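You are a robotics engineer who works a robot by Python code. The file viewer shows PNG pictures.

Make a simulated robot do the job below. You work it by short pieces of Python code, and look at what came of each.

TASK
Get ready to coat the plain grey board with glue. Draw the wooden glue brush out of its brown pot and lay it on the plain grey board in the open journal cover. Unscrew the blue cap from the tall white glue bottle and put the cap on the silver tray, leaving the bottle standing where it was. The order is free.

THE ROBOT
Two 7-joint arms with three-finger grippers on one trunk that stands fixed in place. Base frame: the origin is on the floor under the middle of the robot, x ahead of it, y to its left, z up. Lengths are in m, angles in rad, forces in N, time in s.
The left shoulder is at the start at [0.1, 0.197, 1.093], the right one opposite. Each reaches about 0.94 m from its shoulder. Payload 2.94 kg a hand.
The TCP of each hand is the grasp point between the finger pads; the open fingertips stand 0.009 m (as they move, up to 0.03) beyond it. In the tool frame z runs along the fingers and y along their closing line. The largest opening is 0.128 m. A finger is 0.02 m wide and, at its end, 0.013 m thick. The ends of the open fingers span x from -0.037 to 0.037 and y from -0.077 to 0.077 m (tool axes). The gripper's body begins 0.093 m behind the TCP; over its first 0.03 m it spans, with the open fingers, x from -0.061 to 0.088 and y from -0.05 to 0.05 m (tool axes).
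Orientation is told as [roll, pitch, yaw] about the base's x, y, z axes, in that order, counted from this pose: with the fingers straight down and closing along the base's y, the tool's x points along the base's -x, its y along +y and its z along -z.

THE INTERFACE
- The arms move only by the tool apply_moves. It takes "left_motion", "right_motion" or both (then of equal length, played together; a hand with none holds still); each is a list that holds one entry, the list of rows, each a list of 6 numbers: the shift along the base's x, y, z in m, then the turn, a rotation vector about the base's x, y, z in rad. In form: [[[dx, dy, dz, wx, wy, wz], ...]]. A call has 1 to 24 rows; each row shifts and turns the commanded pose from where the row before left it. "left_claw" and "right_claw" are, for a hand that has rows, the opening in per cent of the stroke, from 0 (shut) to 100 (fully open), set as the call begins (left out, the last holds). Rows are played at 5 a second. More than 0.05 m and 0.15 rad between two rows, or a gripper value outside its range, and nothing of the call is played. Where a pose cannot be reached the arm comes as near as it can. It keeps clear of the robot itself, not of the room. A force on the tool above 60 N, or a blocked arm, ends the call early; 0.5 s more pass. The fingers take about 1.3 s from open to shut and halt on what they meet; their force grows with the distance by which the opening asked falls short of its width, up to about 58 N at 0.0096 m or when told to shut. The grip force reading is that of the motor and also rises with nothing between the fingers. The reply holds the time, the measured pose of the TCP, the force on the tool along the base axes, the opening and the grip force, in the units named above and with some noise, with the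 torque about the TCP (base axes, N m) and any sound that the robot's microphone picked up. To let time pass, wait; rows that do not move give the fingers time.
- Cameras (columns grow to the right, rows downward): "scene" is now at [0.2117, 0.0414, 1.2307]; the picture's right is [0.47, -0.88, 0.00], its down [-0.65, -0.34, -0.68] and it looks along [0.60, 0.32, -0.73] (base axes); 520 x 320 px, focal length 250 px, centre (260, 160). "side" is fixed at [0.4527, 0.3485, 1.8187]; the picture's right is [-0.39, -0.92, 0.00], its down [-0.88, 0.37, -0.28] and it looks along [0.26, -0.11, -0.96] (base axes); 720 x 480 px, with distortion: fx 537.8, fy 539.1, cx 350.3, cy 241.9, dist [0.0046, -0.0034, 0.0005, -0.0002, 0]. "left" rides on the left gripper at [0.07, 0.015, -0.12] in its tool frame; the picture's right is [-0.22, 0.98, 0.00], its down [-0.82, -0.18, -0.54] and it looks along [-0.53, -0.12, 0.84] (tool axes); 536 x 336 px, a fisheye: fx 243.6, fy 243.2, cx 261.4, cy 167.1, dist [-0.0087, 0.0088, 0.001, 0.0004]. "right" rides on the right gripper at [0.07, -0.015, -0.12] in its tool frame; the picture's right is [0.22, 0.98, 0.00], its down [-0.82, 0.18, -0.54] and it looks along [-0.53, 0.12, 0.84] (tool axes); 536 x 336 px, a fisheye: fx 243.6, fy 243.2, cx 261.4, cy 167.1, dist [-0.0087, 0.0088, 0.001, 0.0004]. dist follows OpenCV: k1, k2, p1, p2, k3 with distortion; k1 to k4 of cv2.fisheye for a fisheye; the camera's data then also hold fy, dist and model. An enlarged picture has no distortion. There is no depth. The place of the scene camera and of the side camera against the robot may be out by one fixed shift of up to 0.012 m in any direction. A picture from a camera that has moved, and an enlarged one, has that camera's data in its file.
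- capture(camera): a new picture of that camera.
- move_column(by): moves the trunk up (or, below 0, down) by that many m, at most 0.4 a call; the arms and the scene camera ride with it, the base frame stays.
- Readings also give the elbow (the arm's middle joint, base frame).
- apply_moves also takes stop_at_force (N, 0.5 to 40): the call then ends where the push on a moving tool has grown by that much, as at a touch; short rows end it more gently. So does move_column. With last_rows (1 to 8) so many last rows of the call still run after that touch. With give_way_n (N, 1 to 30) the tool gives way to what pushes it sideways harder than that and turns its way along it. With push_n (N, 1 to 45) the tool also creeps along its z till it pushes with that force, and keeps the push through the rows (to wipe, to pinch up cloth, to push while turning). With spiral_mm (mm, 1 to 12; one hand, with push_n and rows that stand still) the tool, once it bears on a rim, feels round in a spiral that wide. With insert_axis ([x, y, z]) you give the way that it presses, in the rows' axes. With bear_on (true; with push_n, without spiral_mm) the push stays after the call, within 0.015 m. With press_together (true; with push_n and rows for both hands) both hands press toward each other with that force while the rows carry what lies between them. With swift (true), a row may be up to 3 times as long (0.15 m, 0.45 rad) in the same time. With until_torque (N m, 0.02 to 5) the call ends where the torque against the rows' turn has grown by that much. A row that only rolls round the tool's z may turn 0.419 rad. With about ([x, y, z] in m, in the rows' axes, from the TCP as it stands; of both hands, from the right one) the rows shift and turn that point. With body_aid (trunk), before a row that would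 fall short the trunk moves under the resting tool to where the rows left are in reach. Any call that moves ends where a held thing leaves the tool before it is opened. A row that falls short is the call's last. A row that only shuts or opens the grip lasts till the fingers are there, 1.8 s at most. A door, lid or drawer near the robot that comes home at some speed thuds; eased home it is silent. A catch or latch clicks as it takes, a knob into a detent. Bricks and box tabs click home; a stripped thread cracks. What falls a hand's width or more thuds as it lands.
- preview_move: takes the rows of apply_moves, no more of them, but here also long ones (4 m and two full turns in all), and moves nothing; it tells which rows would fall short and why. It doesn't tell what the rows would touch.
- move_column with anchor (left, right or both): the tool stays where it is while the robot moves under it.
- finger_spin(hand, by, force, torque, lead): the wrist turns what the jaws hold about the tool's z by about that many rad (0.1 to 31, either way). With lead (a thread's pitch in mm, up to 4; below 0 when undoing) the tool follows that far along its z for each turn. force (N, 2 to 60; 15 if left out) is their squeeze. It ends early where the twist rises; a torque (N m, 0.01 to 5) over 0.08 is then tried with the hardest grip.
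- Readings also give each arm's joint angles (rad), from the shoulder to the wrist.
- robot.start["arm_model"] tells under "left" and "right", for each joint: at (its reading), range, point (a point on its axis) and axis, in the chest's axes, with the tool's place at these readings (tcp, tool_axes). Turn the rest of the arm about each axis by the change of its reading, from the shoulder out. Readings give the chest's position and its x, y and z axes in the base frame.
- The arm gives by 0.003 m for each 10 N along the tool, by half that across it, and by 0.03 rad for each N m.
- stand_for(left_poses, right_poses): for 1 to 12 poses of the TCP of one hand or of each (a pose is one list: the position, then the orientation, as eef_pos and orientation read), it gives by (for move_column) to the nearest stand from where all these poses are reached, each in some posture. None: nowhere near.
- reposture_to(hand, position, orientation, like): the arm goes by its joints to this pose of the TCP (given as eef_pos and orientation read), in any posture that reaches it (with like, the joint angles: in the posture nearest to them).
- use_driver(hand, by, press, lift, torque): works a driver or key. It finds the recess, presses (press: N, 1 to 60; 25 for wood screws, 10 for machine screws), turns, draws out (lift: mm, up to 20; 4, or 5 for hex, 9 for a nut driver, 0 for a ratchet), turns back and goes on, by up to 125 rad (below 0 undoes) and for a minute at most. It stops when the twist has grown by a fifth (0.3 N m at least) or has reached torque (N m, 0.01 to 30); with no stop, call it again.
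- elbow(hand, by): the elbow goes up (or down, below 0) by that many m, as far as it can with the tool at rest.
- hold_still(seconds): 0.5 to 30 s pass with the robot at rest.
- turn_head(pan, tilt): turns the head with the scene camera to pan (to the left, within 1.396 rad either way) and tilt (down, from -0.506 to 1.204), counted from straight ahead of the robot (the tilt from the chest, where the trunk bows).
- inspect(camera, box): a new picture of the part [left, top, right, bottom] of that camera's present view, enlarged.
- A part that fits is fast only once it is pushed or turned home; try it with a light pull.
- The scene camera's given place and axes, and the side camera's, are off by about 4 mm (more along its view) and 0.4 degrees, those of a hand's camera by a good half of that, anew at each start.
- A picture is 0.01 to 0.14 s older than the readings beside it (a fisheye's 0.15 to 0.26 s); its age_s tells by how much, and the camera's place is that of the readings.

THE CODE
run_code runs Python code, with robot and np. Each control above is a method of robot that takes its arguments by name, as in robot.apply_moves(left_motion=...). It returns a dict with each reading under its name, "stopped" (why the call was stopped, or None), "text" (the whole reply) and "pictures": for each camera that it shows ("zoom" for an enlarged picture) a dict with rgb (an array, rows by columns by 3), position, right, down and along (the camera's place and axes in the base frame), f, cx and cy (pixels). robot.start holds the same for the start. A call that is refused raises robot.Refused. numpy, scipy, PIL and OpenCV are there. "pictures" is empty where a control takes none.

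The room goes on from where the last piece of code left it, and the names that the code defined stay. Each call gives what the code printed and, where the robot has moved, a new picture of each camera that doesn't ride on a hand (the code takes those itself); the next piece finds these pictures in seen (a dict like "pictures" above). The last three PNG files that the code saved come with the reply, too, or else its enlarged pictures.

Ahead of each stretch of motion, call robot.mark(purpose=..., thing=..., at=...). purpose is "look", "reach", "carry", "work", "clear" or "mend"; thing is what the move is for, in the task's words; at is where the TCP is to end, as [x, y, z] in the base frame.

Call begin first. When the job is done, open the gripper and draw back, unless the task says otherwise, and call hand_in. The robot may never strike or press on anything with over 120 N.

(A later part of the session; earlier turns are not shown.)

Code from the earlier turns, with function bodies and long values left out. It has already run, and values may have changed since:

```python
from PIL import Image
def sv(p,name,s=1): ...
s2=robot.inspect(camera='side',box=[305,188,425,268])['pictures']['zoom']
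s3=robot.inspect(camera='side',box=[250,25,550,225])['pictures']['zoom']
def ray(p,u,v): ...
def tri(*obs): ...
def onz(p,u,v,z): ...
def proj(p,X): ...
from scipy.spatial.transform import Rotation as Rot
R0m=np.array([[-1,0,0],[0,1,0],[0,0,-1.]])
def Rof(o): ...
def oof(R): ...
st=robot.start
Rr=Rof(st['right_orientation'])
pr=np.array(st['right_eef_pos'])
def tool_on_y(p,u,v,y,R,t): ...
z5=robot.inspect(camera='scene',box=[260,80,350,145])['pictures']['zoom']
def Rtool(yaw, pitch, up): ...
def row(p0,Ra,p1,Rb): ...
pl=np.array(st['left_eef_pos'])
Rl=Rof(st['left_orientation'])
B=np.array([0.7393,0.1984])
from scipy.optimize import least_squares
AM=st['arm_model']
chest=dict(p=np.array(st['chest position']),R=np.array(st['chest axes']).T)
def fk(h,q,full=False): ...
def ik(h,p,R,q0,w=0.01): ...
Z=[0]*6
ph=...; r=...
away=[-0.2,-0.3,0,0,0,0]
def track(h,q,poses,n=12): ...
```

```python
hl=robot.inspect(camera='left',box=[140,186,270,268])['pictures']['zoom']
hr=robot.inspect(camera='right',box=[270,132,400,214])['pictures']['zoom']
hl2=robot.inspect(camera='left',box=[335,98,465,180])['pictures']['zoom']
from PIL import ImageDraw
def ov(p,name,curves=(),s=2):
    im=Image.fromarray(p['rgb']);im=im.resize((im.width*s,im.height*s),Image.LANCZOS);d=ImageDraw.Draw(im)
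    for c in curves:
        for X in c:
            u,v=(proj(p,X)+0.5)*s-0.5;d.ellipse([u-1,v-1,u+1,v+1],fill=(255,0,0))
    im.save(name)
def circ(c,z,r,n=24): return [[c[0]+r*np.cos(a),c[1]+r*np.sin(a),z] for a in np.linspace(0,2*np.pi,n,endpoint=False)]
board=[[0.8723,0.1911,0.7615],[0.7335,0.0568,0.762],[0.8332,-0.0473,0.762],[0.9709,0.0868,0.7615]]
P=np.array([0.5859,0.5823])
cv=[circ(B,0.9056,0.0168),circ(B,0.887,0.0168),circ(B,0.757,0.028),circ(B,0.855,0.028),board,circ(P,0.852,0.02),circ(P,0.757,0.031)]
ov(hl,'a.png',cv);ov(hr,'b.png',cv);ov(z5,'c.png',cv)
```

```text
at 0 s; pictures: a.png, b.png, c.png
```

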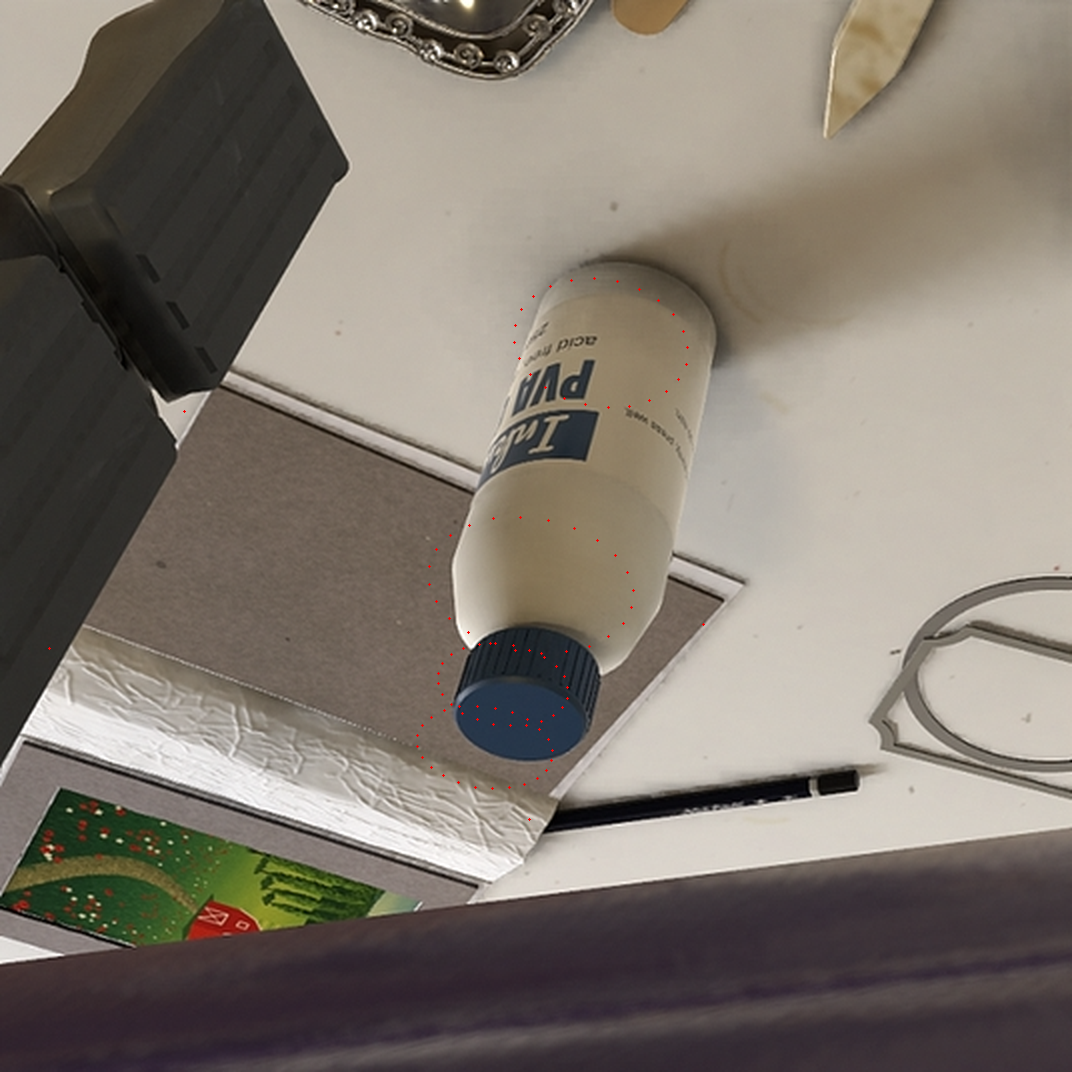

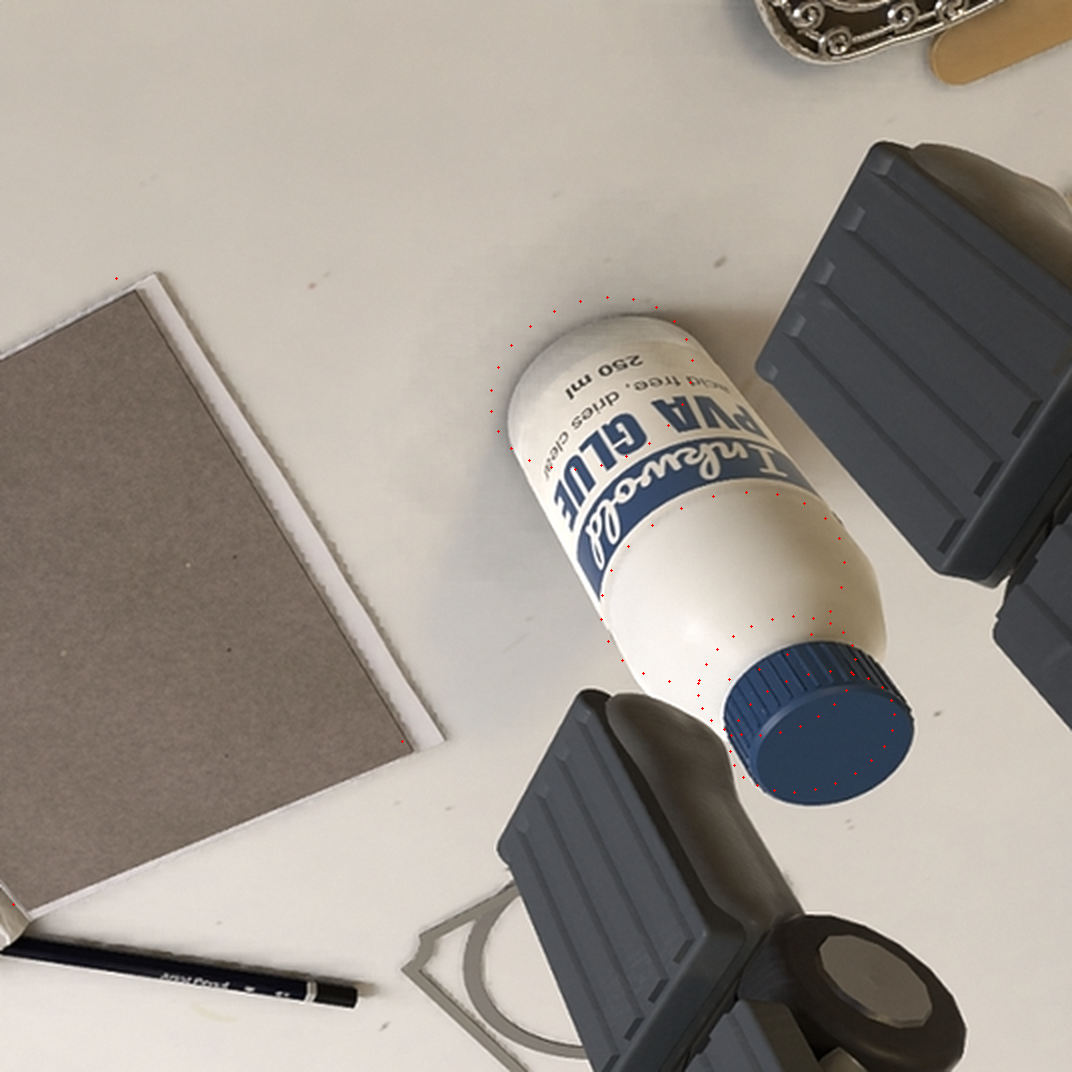

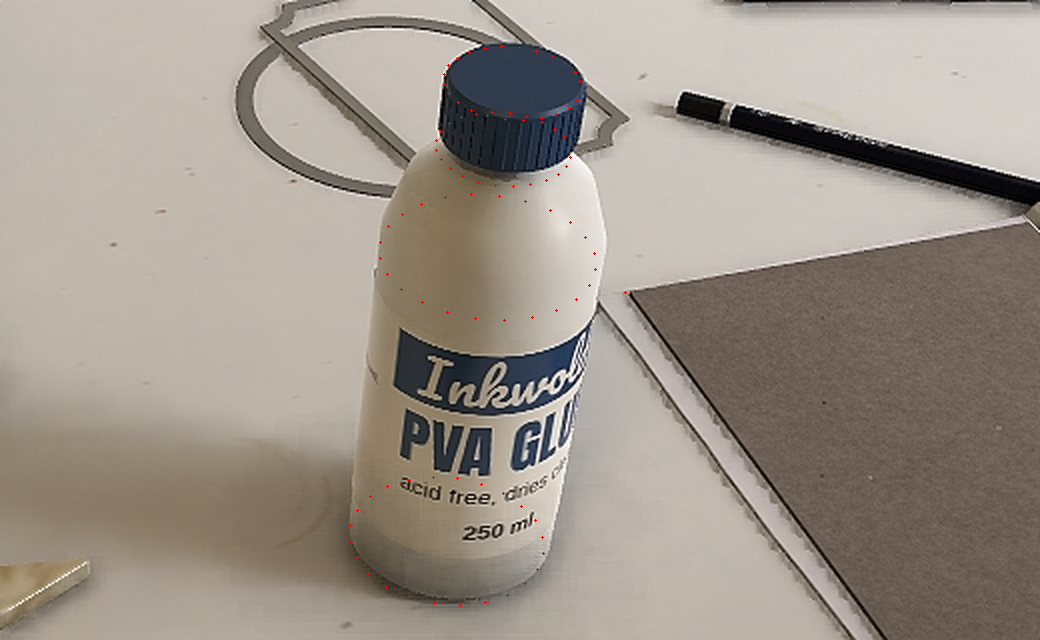

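```python
h2=lambda p,u,v:(p,(u+.5)/2-.5,(v+.5)/2-.5)
print('cap',tri(h2(hl,521,718),h2(hr,834,742)))
print('c1',tri(h2(hl,725,600),h2(hr,412,750)),tri(h2(z5,630,292),(s3,220,373)))
print('white c1',tri(h2(hl,747,581),h2(hr,444,739)))
print('pencil',tri(h2(hl,858,782),h2(hr,357,997)),tri(h2(z5,679,101),(s3,150,274)))
print('speck',tri(h2(hl,613,206),h2(hr,720,262)),tri(h2(z5,346,624),(s2,374,434)))
print('speck2',tri(h2(hl,340,323),h2(hr,313,286)),onz(s2,619,238,0.759))
ov(hl2,'a.png',[circ(P,0.852,0.02),circ(P,0.759,0.031),[[0.5868,0.5832,0.9625]]])
```

```text
cap (array([0.7413, 0.2067, 0.8999]), [0.0028, 0.0028])
c1 (array([0.8773, 0.1979, 0.7526]), [0.004, 0.004]) (array([0.8722, 0.1906, 0.7616]), [0.0011, 0.0011])
white c1 (array([0.8723, 0.2076, 0.75  ]), [0.0042, 0.0042])
pencil (array([0.9897, 0.2187, 0.7562]), [0.0042, 0.0042]) (array([0.9851, 0.2121, 0.7635]), [0.0011, 0.0011])
speck (array([0.6945, 0.2185, 0.7504]), [0.0034, 0.0034]) (array([0.6912, 0.2099, 0.7583]), [0.0006, 0.0006])
speck2 (array([0.7256, 0.1124, 0.747 ]), [0.0048, 0.0048]) [0.7219 0.105  0.759 ]
at 0 s; pictures: a.png
```

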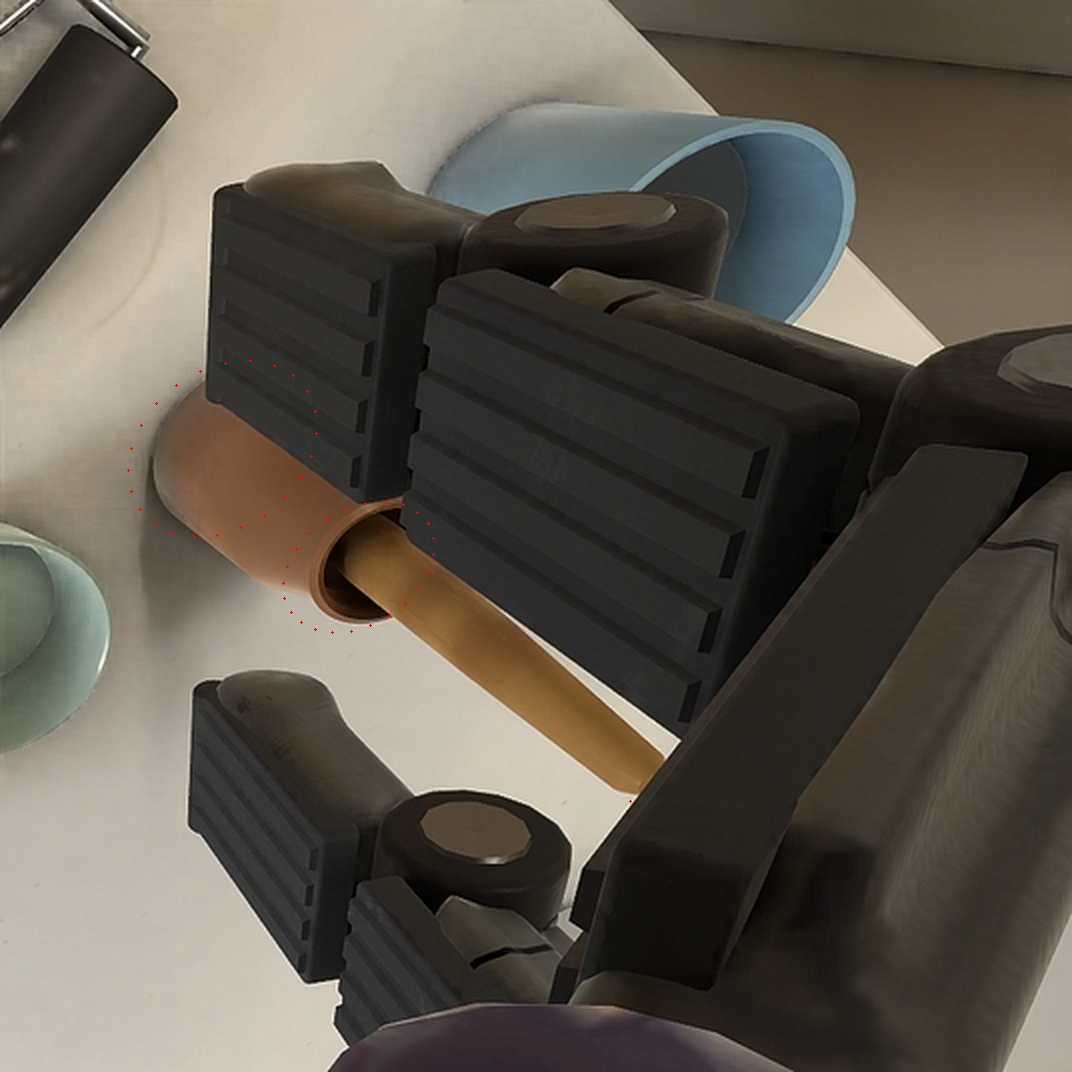

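```python
SH=np.array([0.003,0.008,-0.008])
B=np.array([0.742,0.2067])
last=dict(st)
cmd={h:(np.array(st[h+'_eef_pos']),Rof(st[h+'_orientation'])) for h in('left','right')}
def meas(h): return np.array(last[h+'_eef_pos']),Rof(last[h+'_orientation'])
def sync(h): cmd[h]=meas(h)
def ease(n,a=0.25):
    t=(np.arange(n)+0.5)/n;v=np.minimum(1,np.minimum(t,1-t)/a+0.15);s=np.cumsum(v);return s/s[-1]
def bez(pts,s):
    pts=[np.array(p,float) for p in pts]
    while len(pts)>1: pts=[a+(b-a)*s for a,b in zip(pts[:-1],pts[1:])]
    return pts[0]
def path(h,p1,R1,n,via=(),rs=(0,1),start=None):
    p0,Ra=start or cmd[h];R1=Ra if R1 is None else R1;w=Rot.from_matrix(R1@Ra.T).as_rotvec();out=[]
    for s in ease(n):
        u=np.clip((s-rs[0])/(rs[1]-rs[0]),0,1)
        out.append((bez([p0,*via,p1],s),Rot.from_rotvec(w*u).as_matrix()@Ra))
    return out
def rows(h,poses,start=None):
    p0,Ra=start or cmd[h];out=[]
    for p,R in poses: out.append([float(x) for x in row(p0,Ra,p,R)]);p0,Ra=p,R
    return out
def show(r,hs=('left','right')):
    print('t',r['time_s'],'stopped',r['stopped'])
    for h in hs: print(h,r[h+'_eef_pos'],r[h+'_orientation'],'F',r[h+'_contact_force'],'T',r[h+'_wrist_torque'],'w',r[h+'_gripper_width'],'gf',r[h+'_grip_force'],'q',r[h+'_joint angles'],'el',r[h+'_elbow'])
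    extra=[l for l in r['text'].split('\n') if not l.startswith(('left_','right_','time_s','chest axes','head pan','trunk travel'))]
    print(extra)
def play(poses,**kw):
    a={h+'_motion':[rows(h,ps)] for h,ps in poses.items()}
    r=robot.apply_moves(**a,**kw);last.update(r)
    for h,ps in poses.items():
        cmd[h]=ps[-1]
        if r['stopped']: sync(h)
    show(r);return r
def prev(poses):
    a={h+'_motion':[rows(h,ps)] for h,ps in poses.items()}
    for k,v in a.items():
        v=np.array(v[0]);print(k,'max step',np.linalg.norm(v[:,:3],axis=1).max().round(3),np.linalg.norm(v[:,3:],axis=1).max().round(3))
    t=robot.preview_move(**a)['text'];print(t);return 'fall short' not in t
Rh=Rtool(55,15,True);ph=np.array([B[0],B[1],0.807]);pre=ph-0.105*Rh[:,2]
ps=path('right',pre,Rh,24,via=[pre-0.09*Rh[:,2]+[0,0,0.01]],rs=(0,0.92))
if prev({'right':ps}):
    robot.mark(purpose='reach',thing='tall white glue bottle',at=list(map(float,pre)))
    r=play({'right':ps},right_claw=75)
    print(r['pictures'].keys())
    R1=robot.capture(camera='right')['pictures']['right']
    cv=[circ(B,0.899,0.0168),circ(B,0.883,0.0168),circ(B,0.752,0.0285),circ(B,0.84,0.0285)]
    ov(R1,'a.png',cv)
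```

```text
right_motion max step 0.019 0.132
every row is in reach
t 5.3 stopped None
left [0.4634, 0.3934, 1.0583] [0.0, 0.0, 0.002] F [-0.9, 0.5, 0.7] T [-0.03, 0.0, 0.01] w 0.1281 gf 0.0 q [0.625, 1.799, 0.44, 1.894, 1.897, -1.927, 0.597] el [0.1896, 0.5427, 1.1683]
right [0.6846, 0.123, 0.8322] [0.007, 1.31, -2.176] F [0.6, 0.8, 0.1] T [0.0, -0.03, 0.01] w 0.096 gf 0.1 q [1.189, 0.654, -0.688, 1.735, -2.358, 0.454, 0.054] el [0.3471, -0.3302, 0.8525]
["right joints allow a turn about the tool's z of: [3.84, -3.84]", 'chest position: [0.072, 0.0002, 1.1071]']
dict_keys([])
at 5 s; pictures: scene, side, a.png
```

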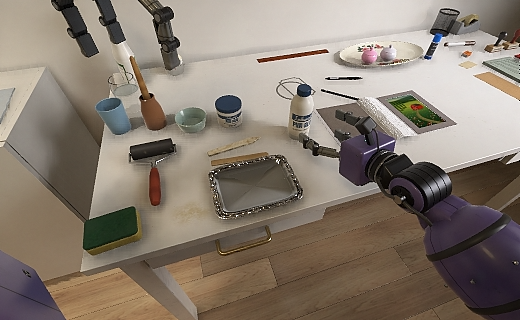

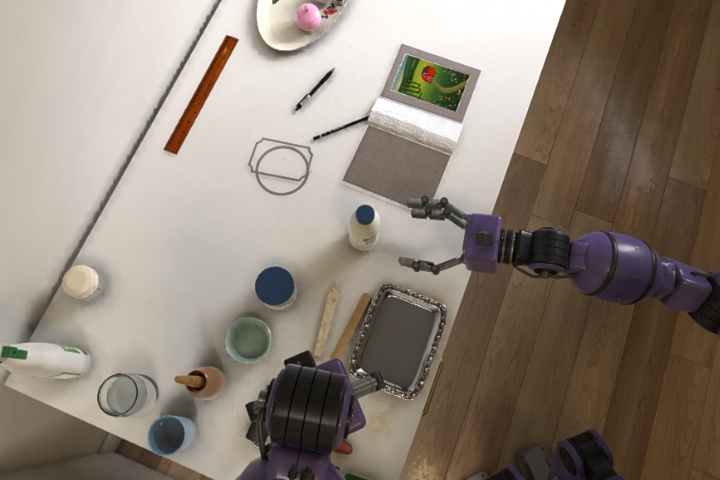

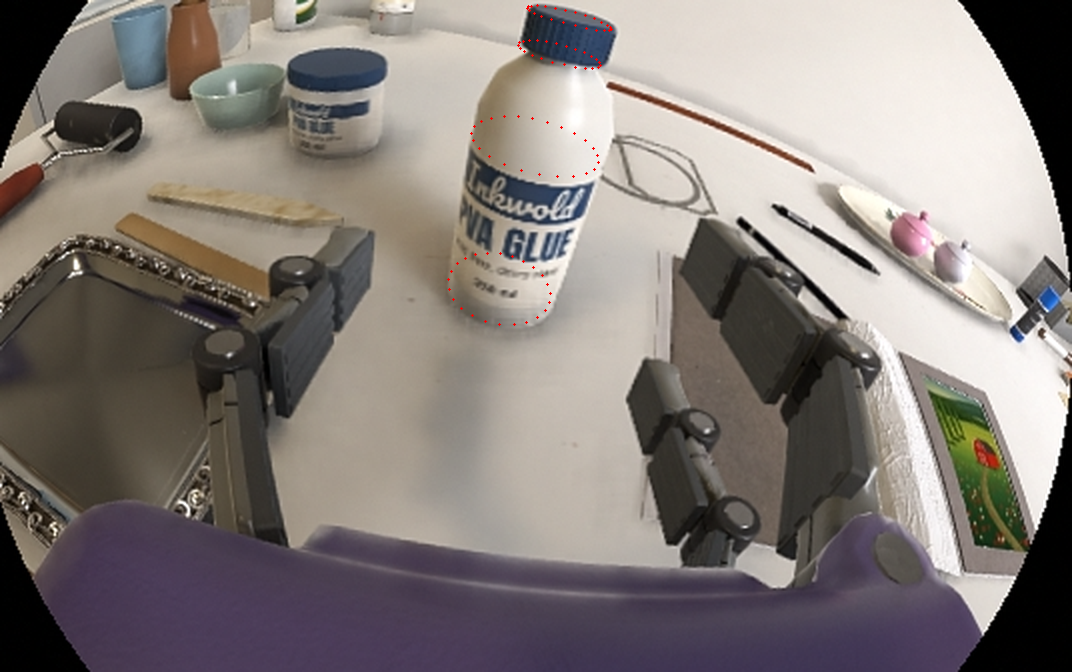

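```python
pr,Rr=meas('right');print(cmd['right'][0],pr)
for u,v,y in [(703,220,.048),(679,271,.048),(645,358,.048),(626,400,.048),(375,231,-.048),(371,286,-.048)]:
    print(tool_on_y(R1,u/2,v/2,y,Rr,pr))
print(robot.preview_move(left_motion=[[row(pl,Rl,[B[0],B[1],0.96],Rl),[0,0,-.025,0,0,0],[0,0,-.025,0,0,0]]])['text'])
for pit in (90,85,80,75):
  for p,yaw in [([0.8246,0.05,0.785],44),([0.813,0.075,0.785],7)]:
    print(pit,yaw,robot.stand_for(left_poses=[p+list(oof(Rtool(yaw,pit,False)))])['text'])
print(last['text'])
g=robot.inspect(camera='side',box=[340,175,520,295])['pictures']['zoom'];sv(g,'a.png',1.5)
g2=robot.inspect(camera='scene',box=[280,80,420,190])['pictures']['zoom'];sv(g2,'b.png',2)
```

```text
[0.68382661 0.12361979 0.834176  ] [0.6846 0.123  0.8322]
[0.0378 0.048  0.015 ]
[0.0184 0.048  0.0182]
[-0.0159  0.048   0.0169]
[-0.0361  0.048   0.0174]
[ 0.0124 -0.048   0.0154]
[-0.007  -0.048   0.0159]
left hand would fall short: row 1, 2, 3 (row 1: the arm would meet the robot's body; short by 0.135 m and 0.0 rad; the last pose is in reach with the trunk moved by 0.05 m; with body_aid the robot looks for a place from which the rows are in reach)
90 44 by: None
90 7 by: None
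85 44 by: None
85 7 by: None
80 44 by: None
80 7 by: None
75 44 by: None
75 7 by: None
time_s: 5.3
left_eef_pos: [0.4634, 0.3934, 1.0583]
left_orientation: [0.0, 0.0, 0.002]
left_contact_force: [-0.9, 0.5, 0.7]
left_wrist_torque: [-0.03, 0.0, 0.01]
left_gripper_width: 0.1281
left_grip_force: 0.0
left_joint angles: [0.625, 1.799, 0.44, 1.894, 1.897, -1.927, 0.597]
left_elbow: [0.1896, 0.5427, 1.1683]
right_eef_pos: [0.6846, 0.123, 0.8322]
right_orientation: [0.007, 1.31, -2.176]
right_contact_force: [0.6, 0.8, 0.1]
right_wrist_torque: [0.0, -0.03, 0.01]
right_gripper_width: 0.096
right_grip_force: 0.1
right_joint angles: [1.189, 0.654, -0.688, 1.735, -2.358, 0.454, 0.054]
right_elbow: [0.3471, -0.3302, 0.8525]
right joints allow a turn about the tool's z of: [3.84, -3.84]
trunk travel left (down, up): [-0.311, 0.236]
chest position: [0.072, 0.0002, 1.1071]
chest axes: [[0.8284, 0.0, -0.5601], [0.0, 1.0, 0.0], [0.5601, 0.0, 0.8284]]
head pan, tilt: [0.485, 0.82]
at 5 s; pictures: scene, side, a.png, b.png
```

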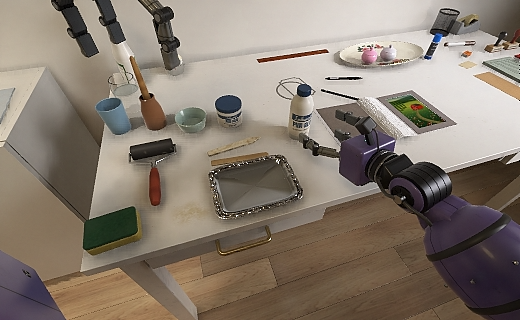

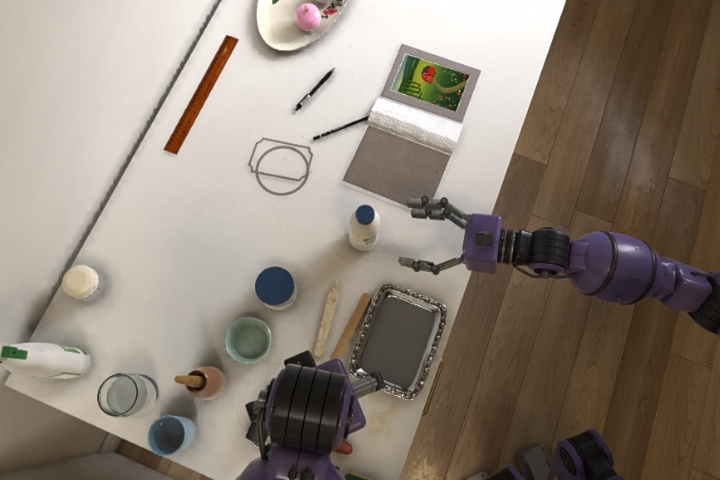

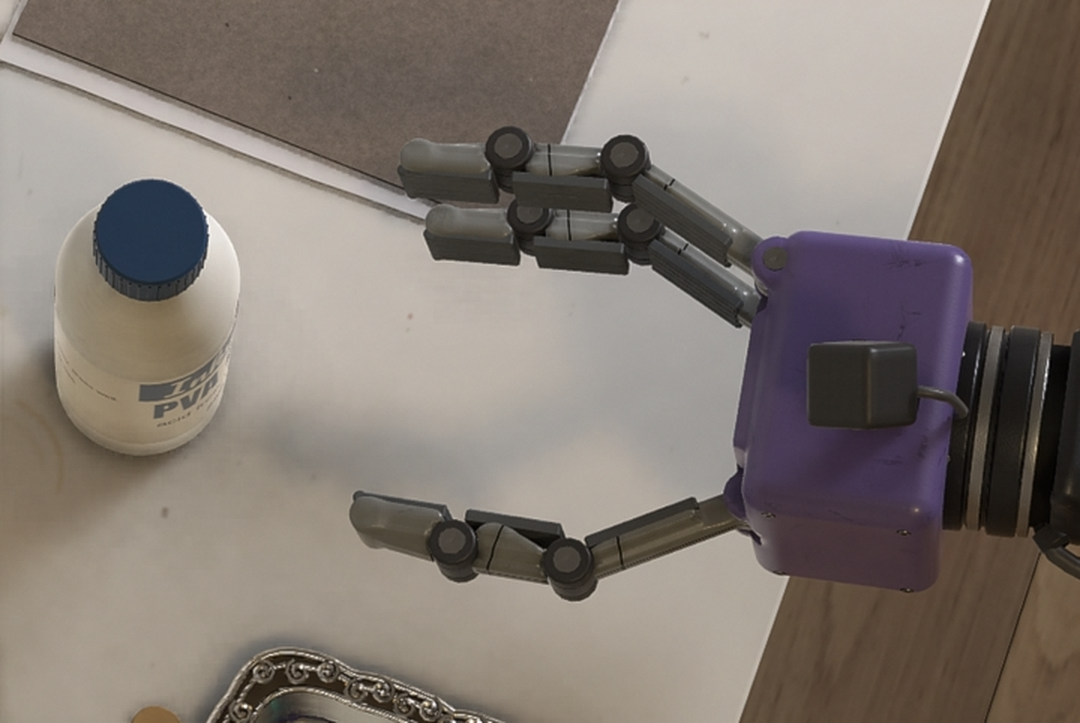

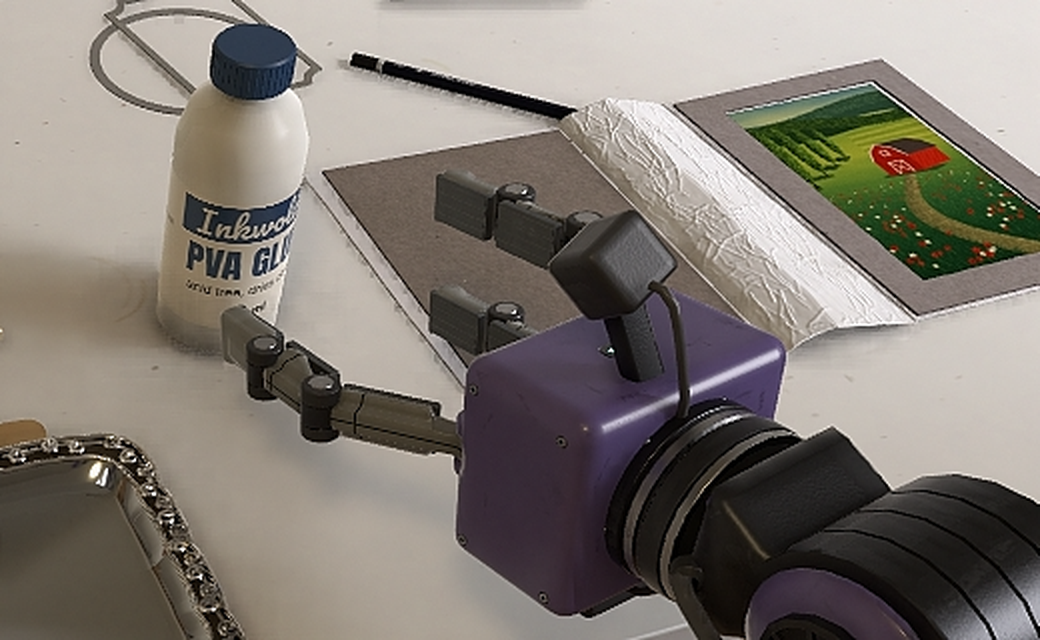

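```python
for yaw in (-90,-45,0,45,90,135):
    ps=path('left',[B[0],B[1],0.95],Rtool(yaw,90,False),20)
    print(yaw,end=' ');prev({'left':ps})
ps=path('left',[B[0],B[1],0.95],Rtool(0,90,False),20,via=[[0.5,0.35,0.93]]);prev({'left':ps})
ps=path('left',[B[0],B[1],0.95],Rtool(0,70,False),20);prev({'left':ps})
ps=path('left',[B[0],0.4,0.95],Rtool(0,90,False),20);prev({'left':ps})
ps=path('left',[0.52,0.23,0.80],Rtool(0,90,False),20);prev({'left':ps})
ph_pose=list(ph)+list(oof(Rh))
print(robot.stand_for(left_poses=[[B[0],B[1],0.91,0,0,0],[B[0],B[1],0.96,0,0,0]],right_poses=[ph_pose])['text'])
```

```text
-90 left_motion max step 0.022 0.096
left hand would fall short: row 12, 13, 14, 15, 16, 17, 18, 19 (row 12: the arm would meet the robot's body; short by 0.011 m and 0.052 rad; the last pose is in reach with the trunk moved by 0.1 m; with body_aid the robot looks for a place from which the rows are in reach)
-45 left_motion max step 0.022 0.048
left hand would fall short: row 12, 13, 14, 15, 16, 17, 18, 19, 20 (row 12: the arm would meet the robot's body; short by 0.008 m and 0.017 rad; the last pose is in reach with the trunk moved by 0.1 m; with body_aid the robot looks for a place from which the rows are in reach)
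0 left_motion max step 0.022 0.0
left hand would fall short: row 12, 13, 14, 15, 16, 17, 18, 19, 20 (row 12: the arm would meet the robot's body; short by 0.007 m and 0.0 rad; the last pose is in reach with the trunk moved by 0.1 m; with body_aid the robot looks for a place from which the rows are in reach)
45 left_motion max step 0.022 0.048
left hand would fall short: row 12, 13, 14, 15, 16, 17, 18, 19, 20 (row 12: the arm would meet the robot's body; short by 0.01 m and 0.017 rad; the last pose is in reach with the trunk moved by 0.1 m; with body_aid the robot looks for a place from which the rows are in reach)
90 left_motion max step 0.022 0.096
left hand would fall short: row 12, 13, 14, 15, 16, 17, 18, 19, 20 (row 12: the arm would meet the robot's body; short by 0.007 m and 0.035 rad; the last pose is in reach with the trunk moved by 0.1 m; with body_aid the robot looks for a place from which the rows are in reach)
135 left_motion max step 0.022 0.144
left hand would fall short: row 12, 13, 14, 15, 16, 17, 18, 19, 20 (row 12: the arm would meet the robot's body; short by 0.005 m and 0.035 rad; the last pose is in reach with the trunk moved by 0.15 m; with body_aid the robot looks for a place from which the rows are in reach)
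left_motion max step 0.03 0.0
left hand would fall short: row 14, 15, 16, 17, 18, 19, 20 (row 14: the arm would meet the robot's body; short by 0.014 m and 0.0 rad; the last pose is in reach with the trunk moved by 0.1 m; with body_aid the robot looks for a place from which the rows are in reach)
left_motion max step 0.022 0.021
left hand would fall short: row 15, 16, 17, 18, 19, 20 (row 15: the arm would meet the robot's body; short by 0.022 m and 0.017 rad; another posture of the arm reaches the last pose; with body_aid the robot looks for a place from which the rows are in reach)
left_motion max step 0.018 0.0
left hand would fall short: row 13, 14, 15, 16, 17, 18, 19, 20 (row 13: the arm would meet the robot's body; short by 0.017 m and 0.0 rad; the last pose is in reach with the trunk moved by 0.1 m; with body_aid the robot looks for a place from which the rows are in reach)
left_motion max step 0.019 0.0
every row is in reach
by: 0.1
at 5 s; pictures: scene, side
```

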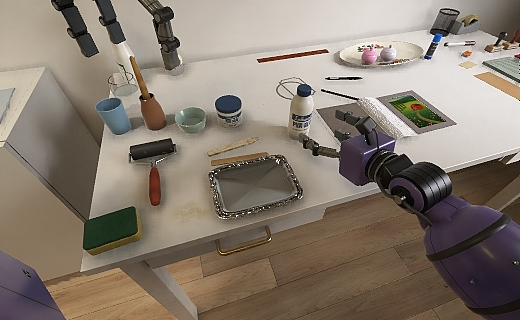

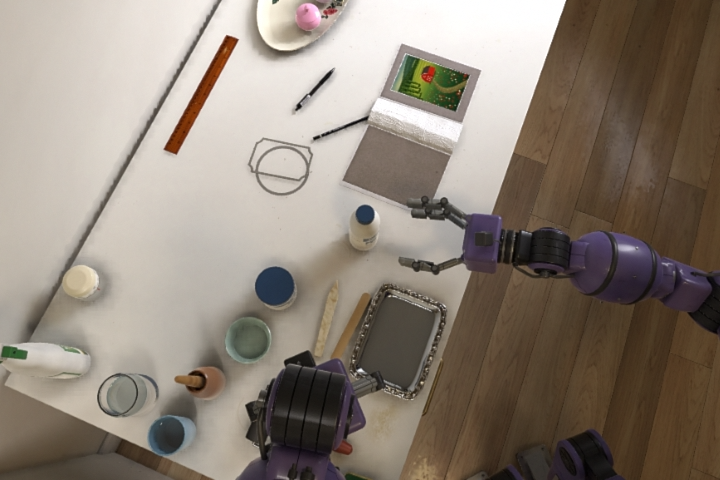

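```python
for z in (0.91,0.96,1.0):
    print(z,robot.stand_for(right_poses=[[B[0],-B[1],z,0,0,0]])['text'],robot.stand_for(left_poses=[[B[0],B[1],z,0,0,0]])['text'])
for pit in (90,85,80,75,70,65,60):
  for p,yaw in [([0.8246,0.05,0.785],44),([0.813,0.075,0.785],7),([0.79,0.075,0.785],7)]:
    print(pit,p,robot.stand_for(right_poses=[[p[0],-p[1],p[2]]+list(oof(Rtool(-yaw,pit,False)))])['text'],robot.stand_for(left_poses=[p+list(oof(Rtool(yaw,pit,False)))])['text'])
```

```text
0.91 by: 0.1 by: 0.1
0.96 by: 0.1 by: 0.1
1.0 by: None by: None
90 [0.8246, 0.05, 0.785] by: None by: None
90 [0.813, 0.075, 0.785] by: None by: None
90 [0.79, 0.075, 0.785] by: None by: None
85 [0.8246, 0.05, 0.785] by: None by: None
85 [0.813, 0.075, 0.785] by: None by: None
85 [0.79, 0.075, 0.785] by: None by: None
80 [0.8246, 0.05, 0.785] by: None by: None
80 [0.813, 0.075, 0.785] by: None by: None
80 [0.79, 0.075, 0.785] by: 0.0 by: None
75 [0.8246, 0.05, 0.785] by: None by: None
75 [0.813, 0.075, 0.785] by: None by: None
75 [0.79, 0.075, 0.785] by: 0.0 by: None
70 [0.8246, 0.05, 0.785] by: None by: None
70 [0.813, 0.075, 0.785] by: 0.0 by: None
70 [0.79, 0.075, 0.785] by: 0.0 by: None
65 [0.8246, 0.05, 0.785] by: None by: None
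65 [0.813, 0.075, 0.785] by: 0.0 by: 0.0
65 [0.79, 0.075, 0.785] by: -0.1 by: -0.1
60 [0.8246, 0.05, 0.785] by: None by: None
60 [0.813, 0.075, 0.785] by: -0.1 by: -0.1
60 [0.79, 0.075, 0.785] by: -0.1 by: 0.0
at 5 s; pictures: scene, side
```

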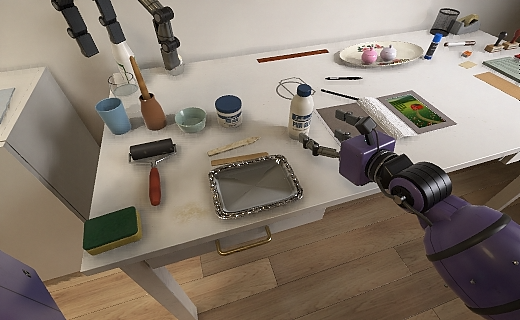

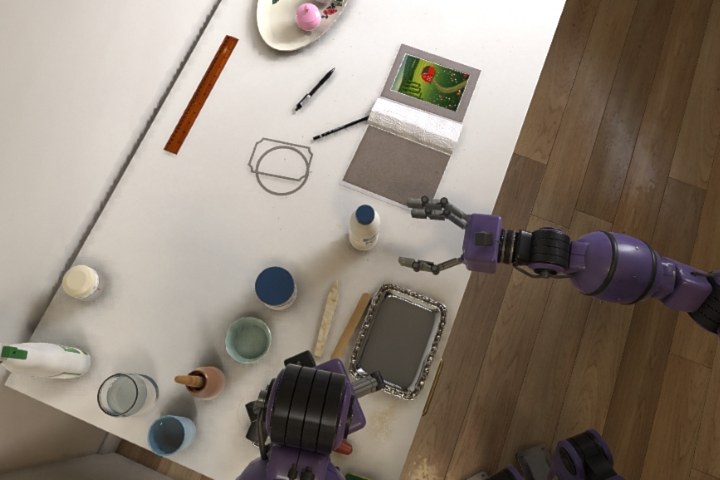

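```python
for p,R in [([B[0],-B[1],0.95],Rtool(0,90,False)),([B[0],-0.4,0.95],Rtool(0,90,False))]+[([0.813,-0.075,0.785],Rtool(-7,pit,False)) for pit in (90,85,80,75)]:
    print(p,robot.preview_move(right_motion=[[row(*cmd['right'],[0.6,-0.3,0.95],R0m),row(np.array([0.6,-0.3,0.95]),R0m,p,R)]])['text'])
```

```text
[np.float64(0.742), np.float64(-0.2067), 0.95] right hand would fall short: row 2 (row 2: the arm would meet the robot's body; short by 0.116 m and 0.0 rad; the last pose is in reach with the trunk moved by 0.1 m; with body_aid the robot looks for a place from which the rows are in reach)
[np.float64(0.742), -0.4, 0.95] right hand would fall short: row 2 (row 2: the arm would meet the robot's body; short by 0.086 m and 0.0 rad; the last pose is in reach with the trunk moved by 0.1 m; with body_aid the robot looks for a place from which the rows are in reach)
[0.813, -0.075, 0.785] right hand would fall short: row 2 (row 2: the arm would meet the robot's body; short by 0.164 m and 0.07 rad; no clear posture reaches the last pose from here; it does with the tool turned by [0.314, -0.419, 0.0] rad about the base axes; with body_aid the robot looks for a place from which the rows are in reach)
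[0.813, -0.075, 0.785] right hand would fall short: row 2 (row 2: the arm would meet the robot's body; short by 0.141 m and 0.052 rad; no clear posture reaches the last pose from here; it does with the tool turned by [0.314, -0.419, 0.035] rad about the base axes; with body_aid the robot looks for a place from which the rows are in reach)
[0.813, -0.075, 0.785] right hand would fall short: row 2 (row 2: the arm would meet the robot's body; short by 0.096 m and 0.052 rad; no clear posture reaches the last pose from here; it does with the tool turned by [0.157, -0.209, 0.035] rad about the base axes; with body_aid the robot looks for a place from which the rows are in reach)
[0.813, -0.075, 0.785] right hand would fall short: row 2 (row 2: the arm would meet the robot's body; short by 0.055 m and 0.052 rad; the last pose is in reach with the trunk moved by 0.05 m; with body_aid the robot looks for a place from which the rows are in reach)
at 5 s; pictures: scene, side
```

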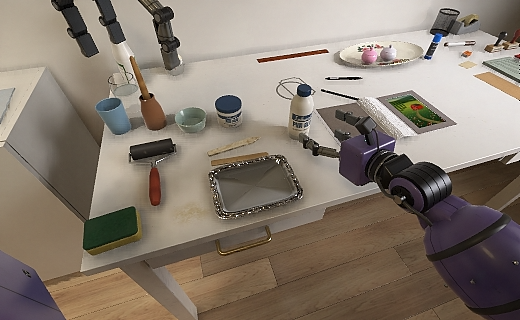

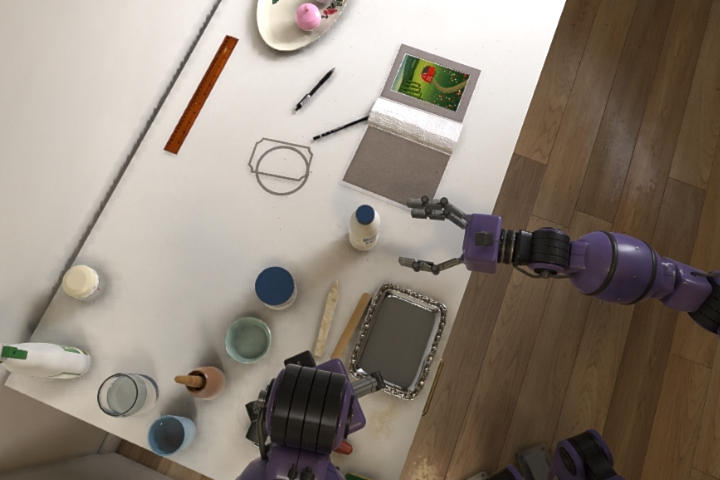

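```python
robot.mark(purpose='reach',thing='blue cap',at=[float(B[0]),float(B[1]),0.96])
r=robot.move_column(by=0.1,anchor='both');last.update(r);print(r['text'])
def upchest():
    chest['p']=np.array(last['chest position']);chest['R']=np.array(last['chest axes']).T
upchest()
print(fk('left',last['left_joint angles'],True)[2][1])
for yaw in (-45,0,45):
    ps=path('left',[B[0],B[1],0.96],Rtool(yaw,90,False),20)
    print(yaw,end=' ');prev({'left':ps})
prev({'right':path('right',ph,Rh,8)})
```

```text
time_s: 7.5
left_eef_pos: [0.464, 0.393, 1.0579]
left_orientation: [0.0, 0.0, 0.0]
left_contact_force: [-0.2, -1.0, -0.4]
left_wrist_torque: [0.01, -0.04, 0.02]
left_gripper_width: 0.1281
left_grip_force: 0.1
left_joint angles: [0.555, 1.754, 0.154, 1.967, 1.784, -1.691, 0.574]
left_elbow: [0.1671, 0.5453, 1.2473]
right_eef_pos: [0.6836, 0.1241, 0.8325]
right_orientation: [0.004, 1.31, -2.178]
right_contact_force: [-0.6, -0.2, 0.3]
right_wrist_torque: [0.0, -0.04, -0.01]
right_gripper_width: 0.096
right_grip_force: 0.0
right_joint angles: [1.147, 0.623, -0.929, 1.471, -2.248, 0.145, -0.033]
right_elbow: [0.3383, -0.3177, 0.9542]
trunk travel left (down, up): [-0.411, 0.136]
chest position: [0.0541, -0.0009, 1.2002]
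chest axes: [[0.8816, 0.0, -0.4721], [0.0, 1.0, 0.0], [0.4721, 0.0, 0.8816]]
head pan, tilt: [0.485, 0.82]
[0.08322337 0.19674368 1.18813489]
-45 left_motion max step 0.021 0.048
left hand would fall short: row 19 (row 19: the arm would meet the robot's body; short by 0.008 m and 0.017 rad; another posture of the arm reaches the last pose; with body_aid the robot looks for a place from which the rows are in reach)
0 left_motion max step 0.021 0.0
left hand would fall short: row 19 (row 19: the arm would meet the robot's body; short by 0.009 m and 0.0 rad; another posture of the arm reaches the last pose; with body_aid the robot looks for a place from which the rows are in reach)
45 left_motion max step 0.021 0.048
left hand would fall short: row 18 (row 18: the arm would meet the robot's body; short by 0.007 m and 0.017 rad; another posture of the arm reaches the last pose; with body_aid the robot looks for a place from which the rows are in reach)
right_motion max step 0.016 0.0
every row is in reach
at 7 s; pictures: scene, side
```

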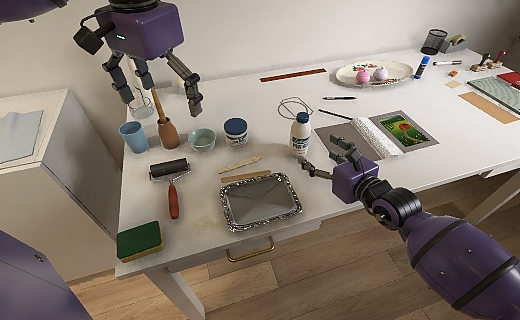

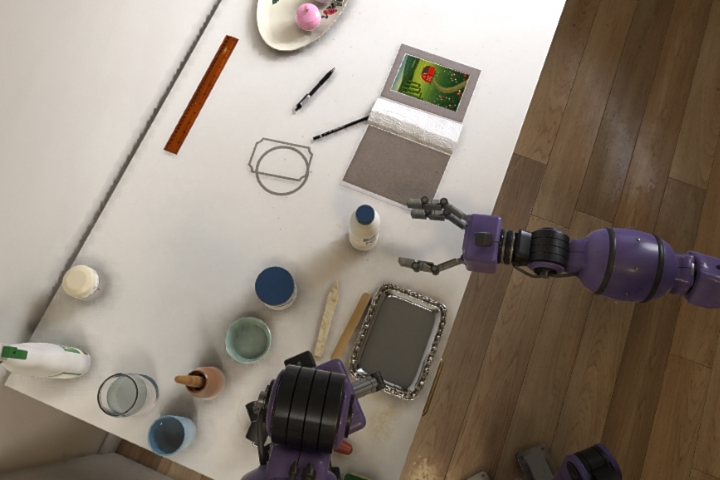

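```python
for yaw in (-135,-90,0):
  for via in ([[0.66,0.26,0.96]],[[0.6,0.3,0.95]]):
    Rc=Rtool(yaw,90,False)
    ps=path('left',[B[0],B[1],0.95],Rc,18,via=via)
    ps+=[(np.array([B[0],B[1],0.93]),Rc),(np.array([B[0],B[1],0.912]),Rc)]
    ps+=[(np.array([B[0],B[1],0.912]),Rtool(yaw+a,90,False)) for a in (60,120,180)]+[(np.array([B[0],B[1],0.95]),Rtool(yaw+180,90,False))]
    print(yaw,end=' ');prev({'left':ps})
```

```text
-135 left_motion max step 0.038 1.047
every row is in reach
-135 left_motion max step 0.038 1.047
left hand would fall short: row 17 (row 17: the arm would meet the robot's body; short by 0.004 m and 0.035 rad; another posture of the arm reaches the last pose; with body_aid the robot looks for a place from which the rows are in reach)
-90 left_motion max step 0.038 1.047
left hand would fall short: row 16 (row 16: the arm would meet the robot's body; short by 0.005 m and 0.035 rad; another posture of the arm reaches the last pose; with body_aid the robot looks for a place from which the rows are in reach)
-90 left_motion max step 0.038 1.047
left hand would fall short: row 16 (row 16: the arm would meet the robot's body; short by 0.007 m and 0.035 rad; another posture of the arm reaches the last pose; with body_aid the robot looks for a place from which the rows are in reach)
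0 left_motion max step 0.038 1.047
left hand would fall short: row 24 (row 24: the arm would meet the robot's body; short by 0.016 m and 0.0 rad; the last pose is in reach with the trunk moved by 0.05 m; with body_aid the robot looks for a place from which the rows are in reach)
0 left_motion max step 0.038 1.047
left hand would fall short: row 17, 24 (row 17: the arm would meet the robot's body; short by 0.012 m and 0.0 rad; the last pose is in reach with the trunk moved by 0.05 m; with body_aid the robot looks for a place from which the rows are in reach)
at 7 s; pictures: scene, side
```

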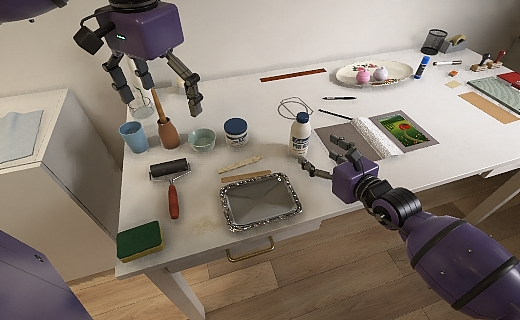

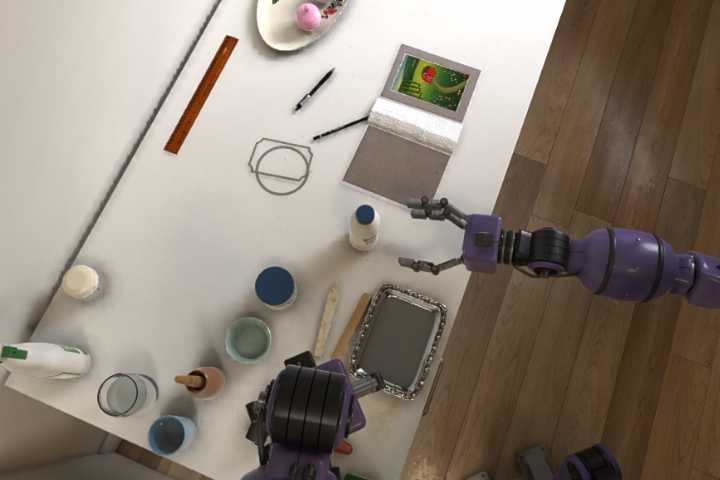

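```python
Rc=Rtool(-135,90,False)
ph=np.array([B[0],B[1],0.806])-0.009*Rh[:,2]+0.001*Rh[:,1]
psl=path('left',[B[0],B[1],0.952],Rc,22,via=[[0.66,0.26,0.965]])
psr=path('right',ph,Rh,14);psr+=[psr[-1]]*8
prev({'left':psl,'right':psr})
robot.mark(purpose='reach',thing='tall white glue bottle and its blue cap',at=[float(B[0]),float(B[1]),0.952])
r=play({'left':psl,'right':psr},left_claw=40)
L2=robot.capture(camera='left')['pictures']['left'];R2=robot.capture(camera='right')['pictures']['right']
ov(L2,'a.png',cv[:2]);ov(R2,'b.png',cv)
g2=robot.inspect(camera='scene',box=[240,60,400,180])['pictures']['zoom'];sv(g2,'c.png',2)
```

```text
left_motion max step 0.025 0.131
right_motion max step 0.008 0.0
every row is in reach
t 12.7 stopped None
left [0.7428, 0.2059, 0.9508] [0.004, 0.002, -2.36] F [-0.1, 0.1, -0.2] T [-0.01, 0.01, 0.02] w 0.0511 gf 0.0 q [1.599, 0.744, -0.557, 1.021, 1.012, -1.847, -1.937] el [0.4308, 0.3146, 1.112]
right [0.7392, 0.1984, 0.8053] [0.007, 1.31, -2.179] F [0.2, 0.1, -0.1] T [0.01, 0.02, 0.04] w 0.096 gf 0.1 q [1.445, 0.44, -1.295, 1.035, -2.018, -0.115, 0.003] el [0.4048, -0.2256, 1.0044]
["left joints allow a turn about the tool's z of: [1.047, -5.061]", "right joints allow a turn about the tool's z of: [3.142, -3.665]", 'chest position: [0.0538, 0.0002, 1.203]']
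at 13 s; pictures: scene, side, a.png, b.png, c.png
```

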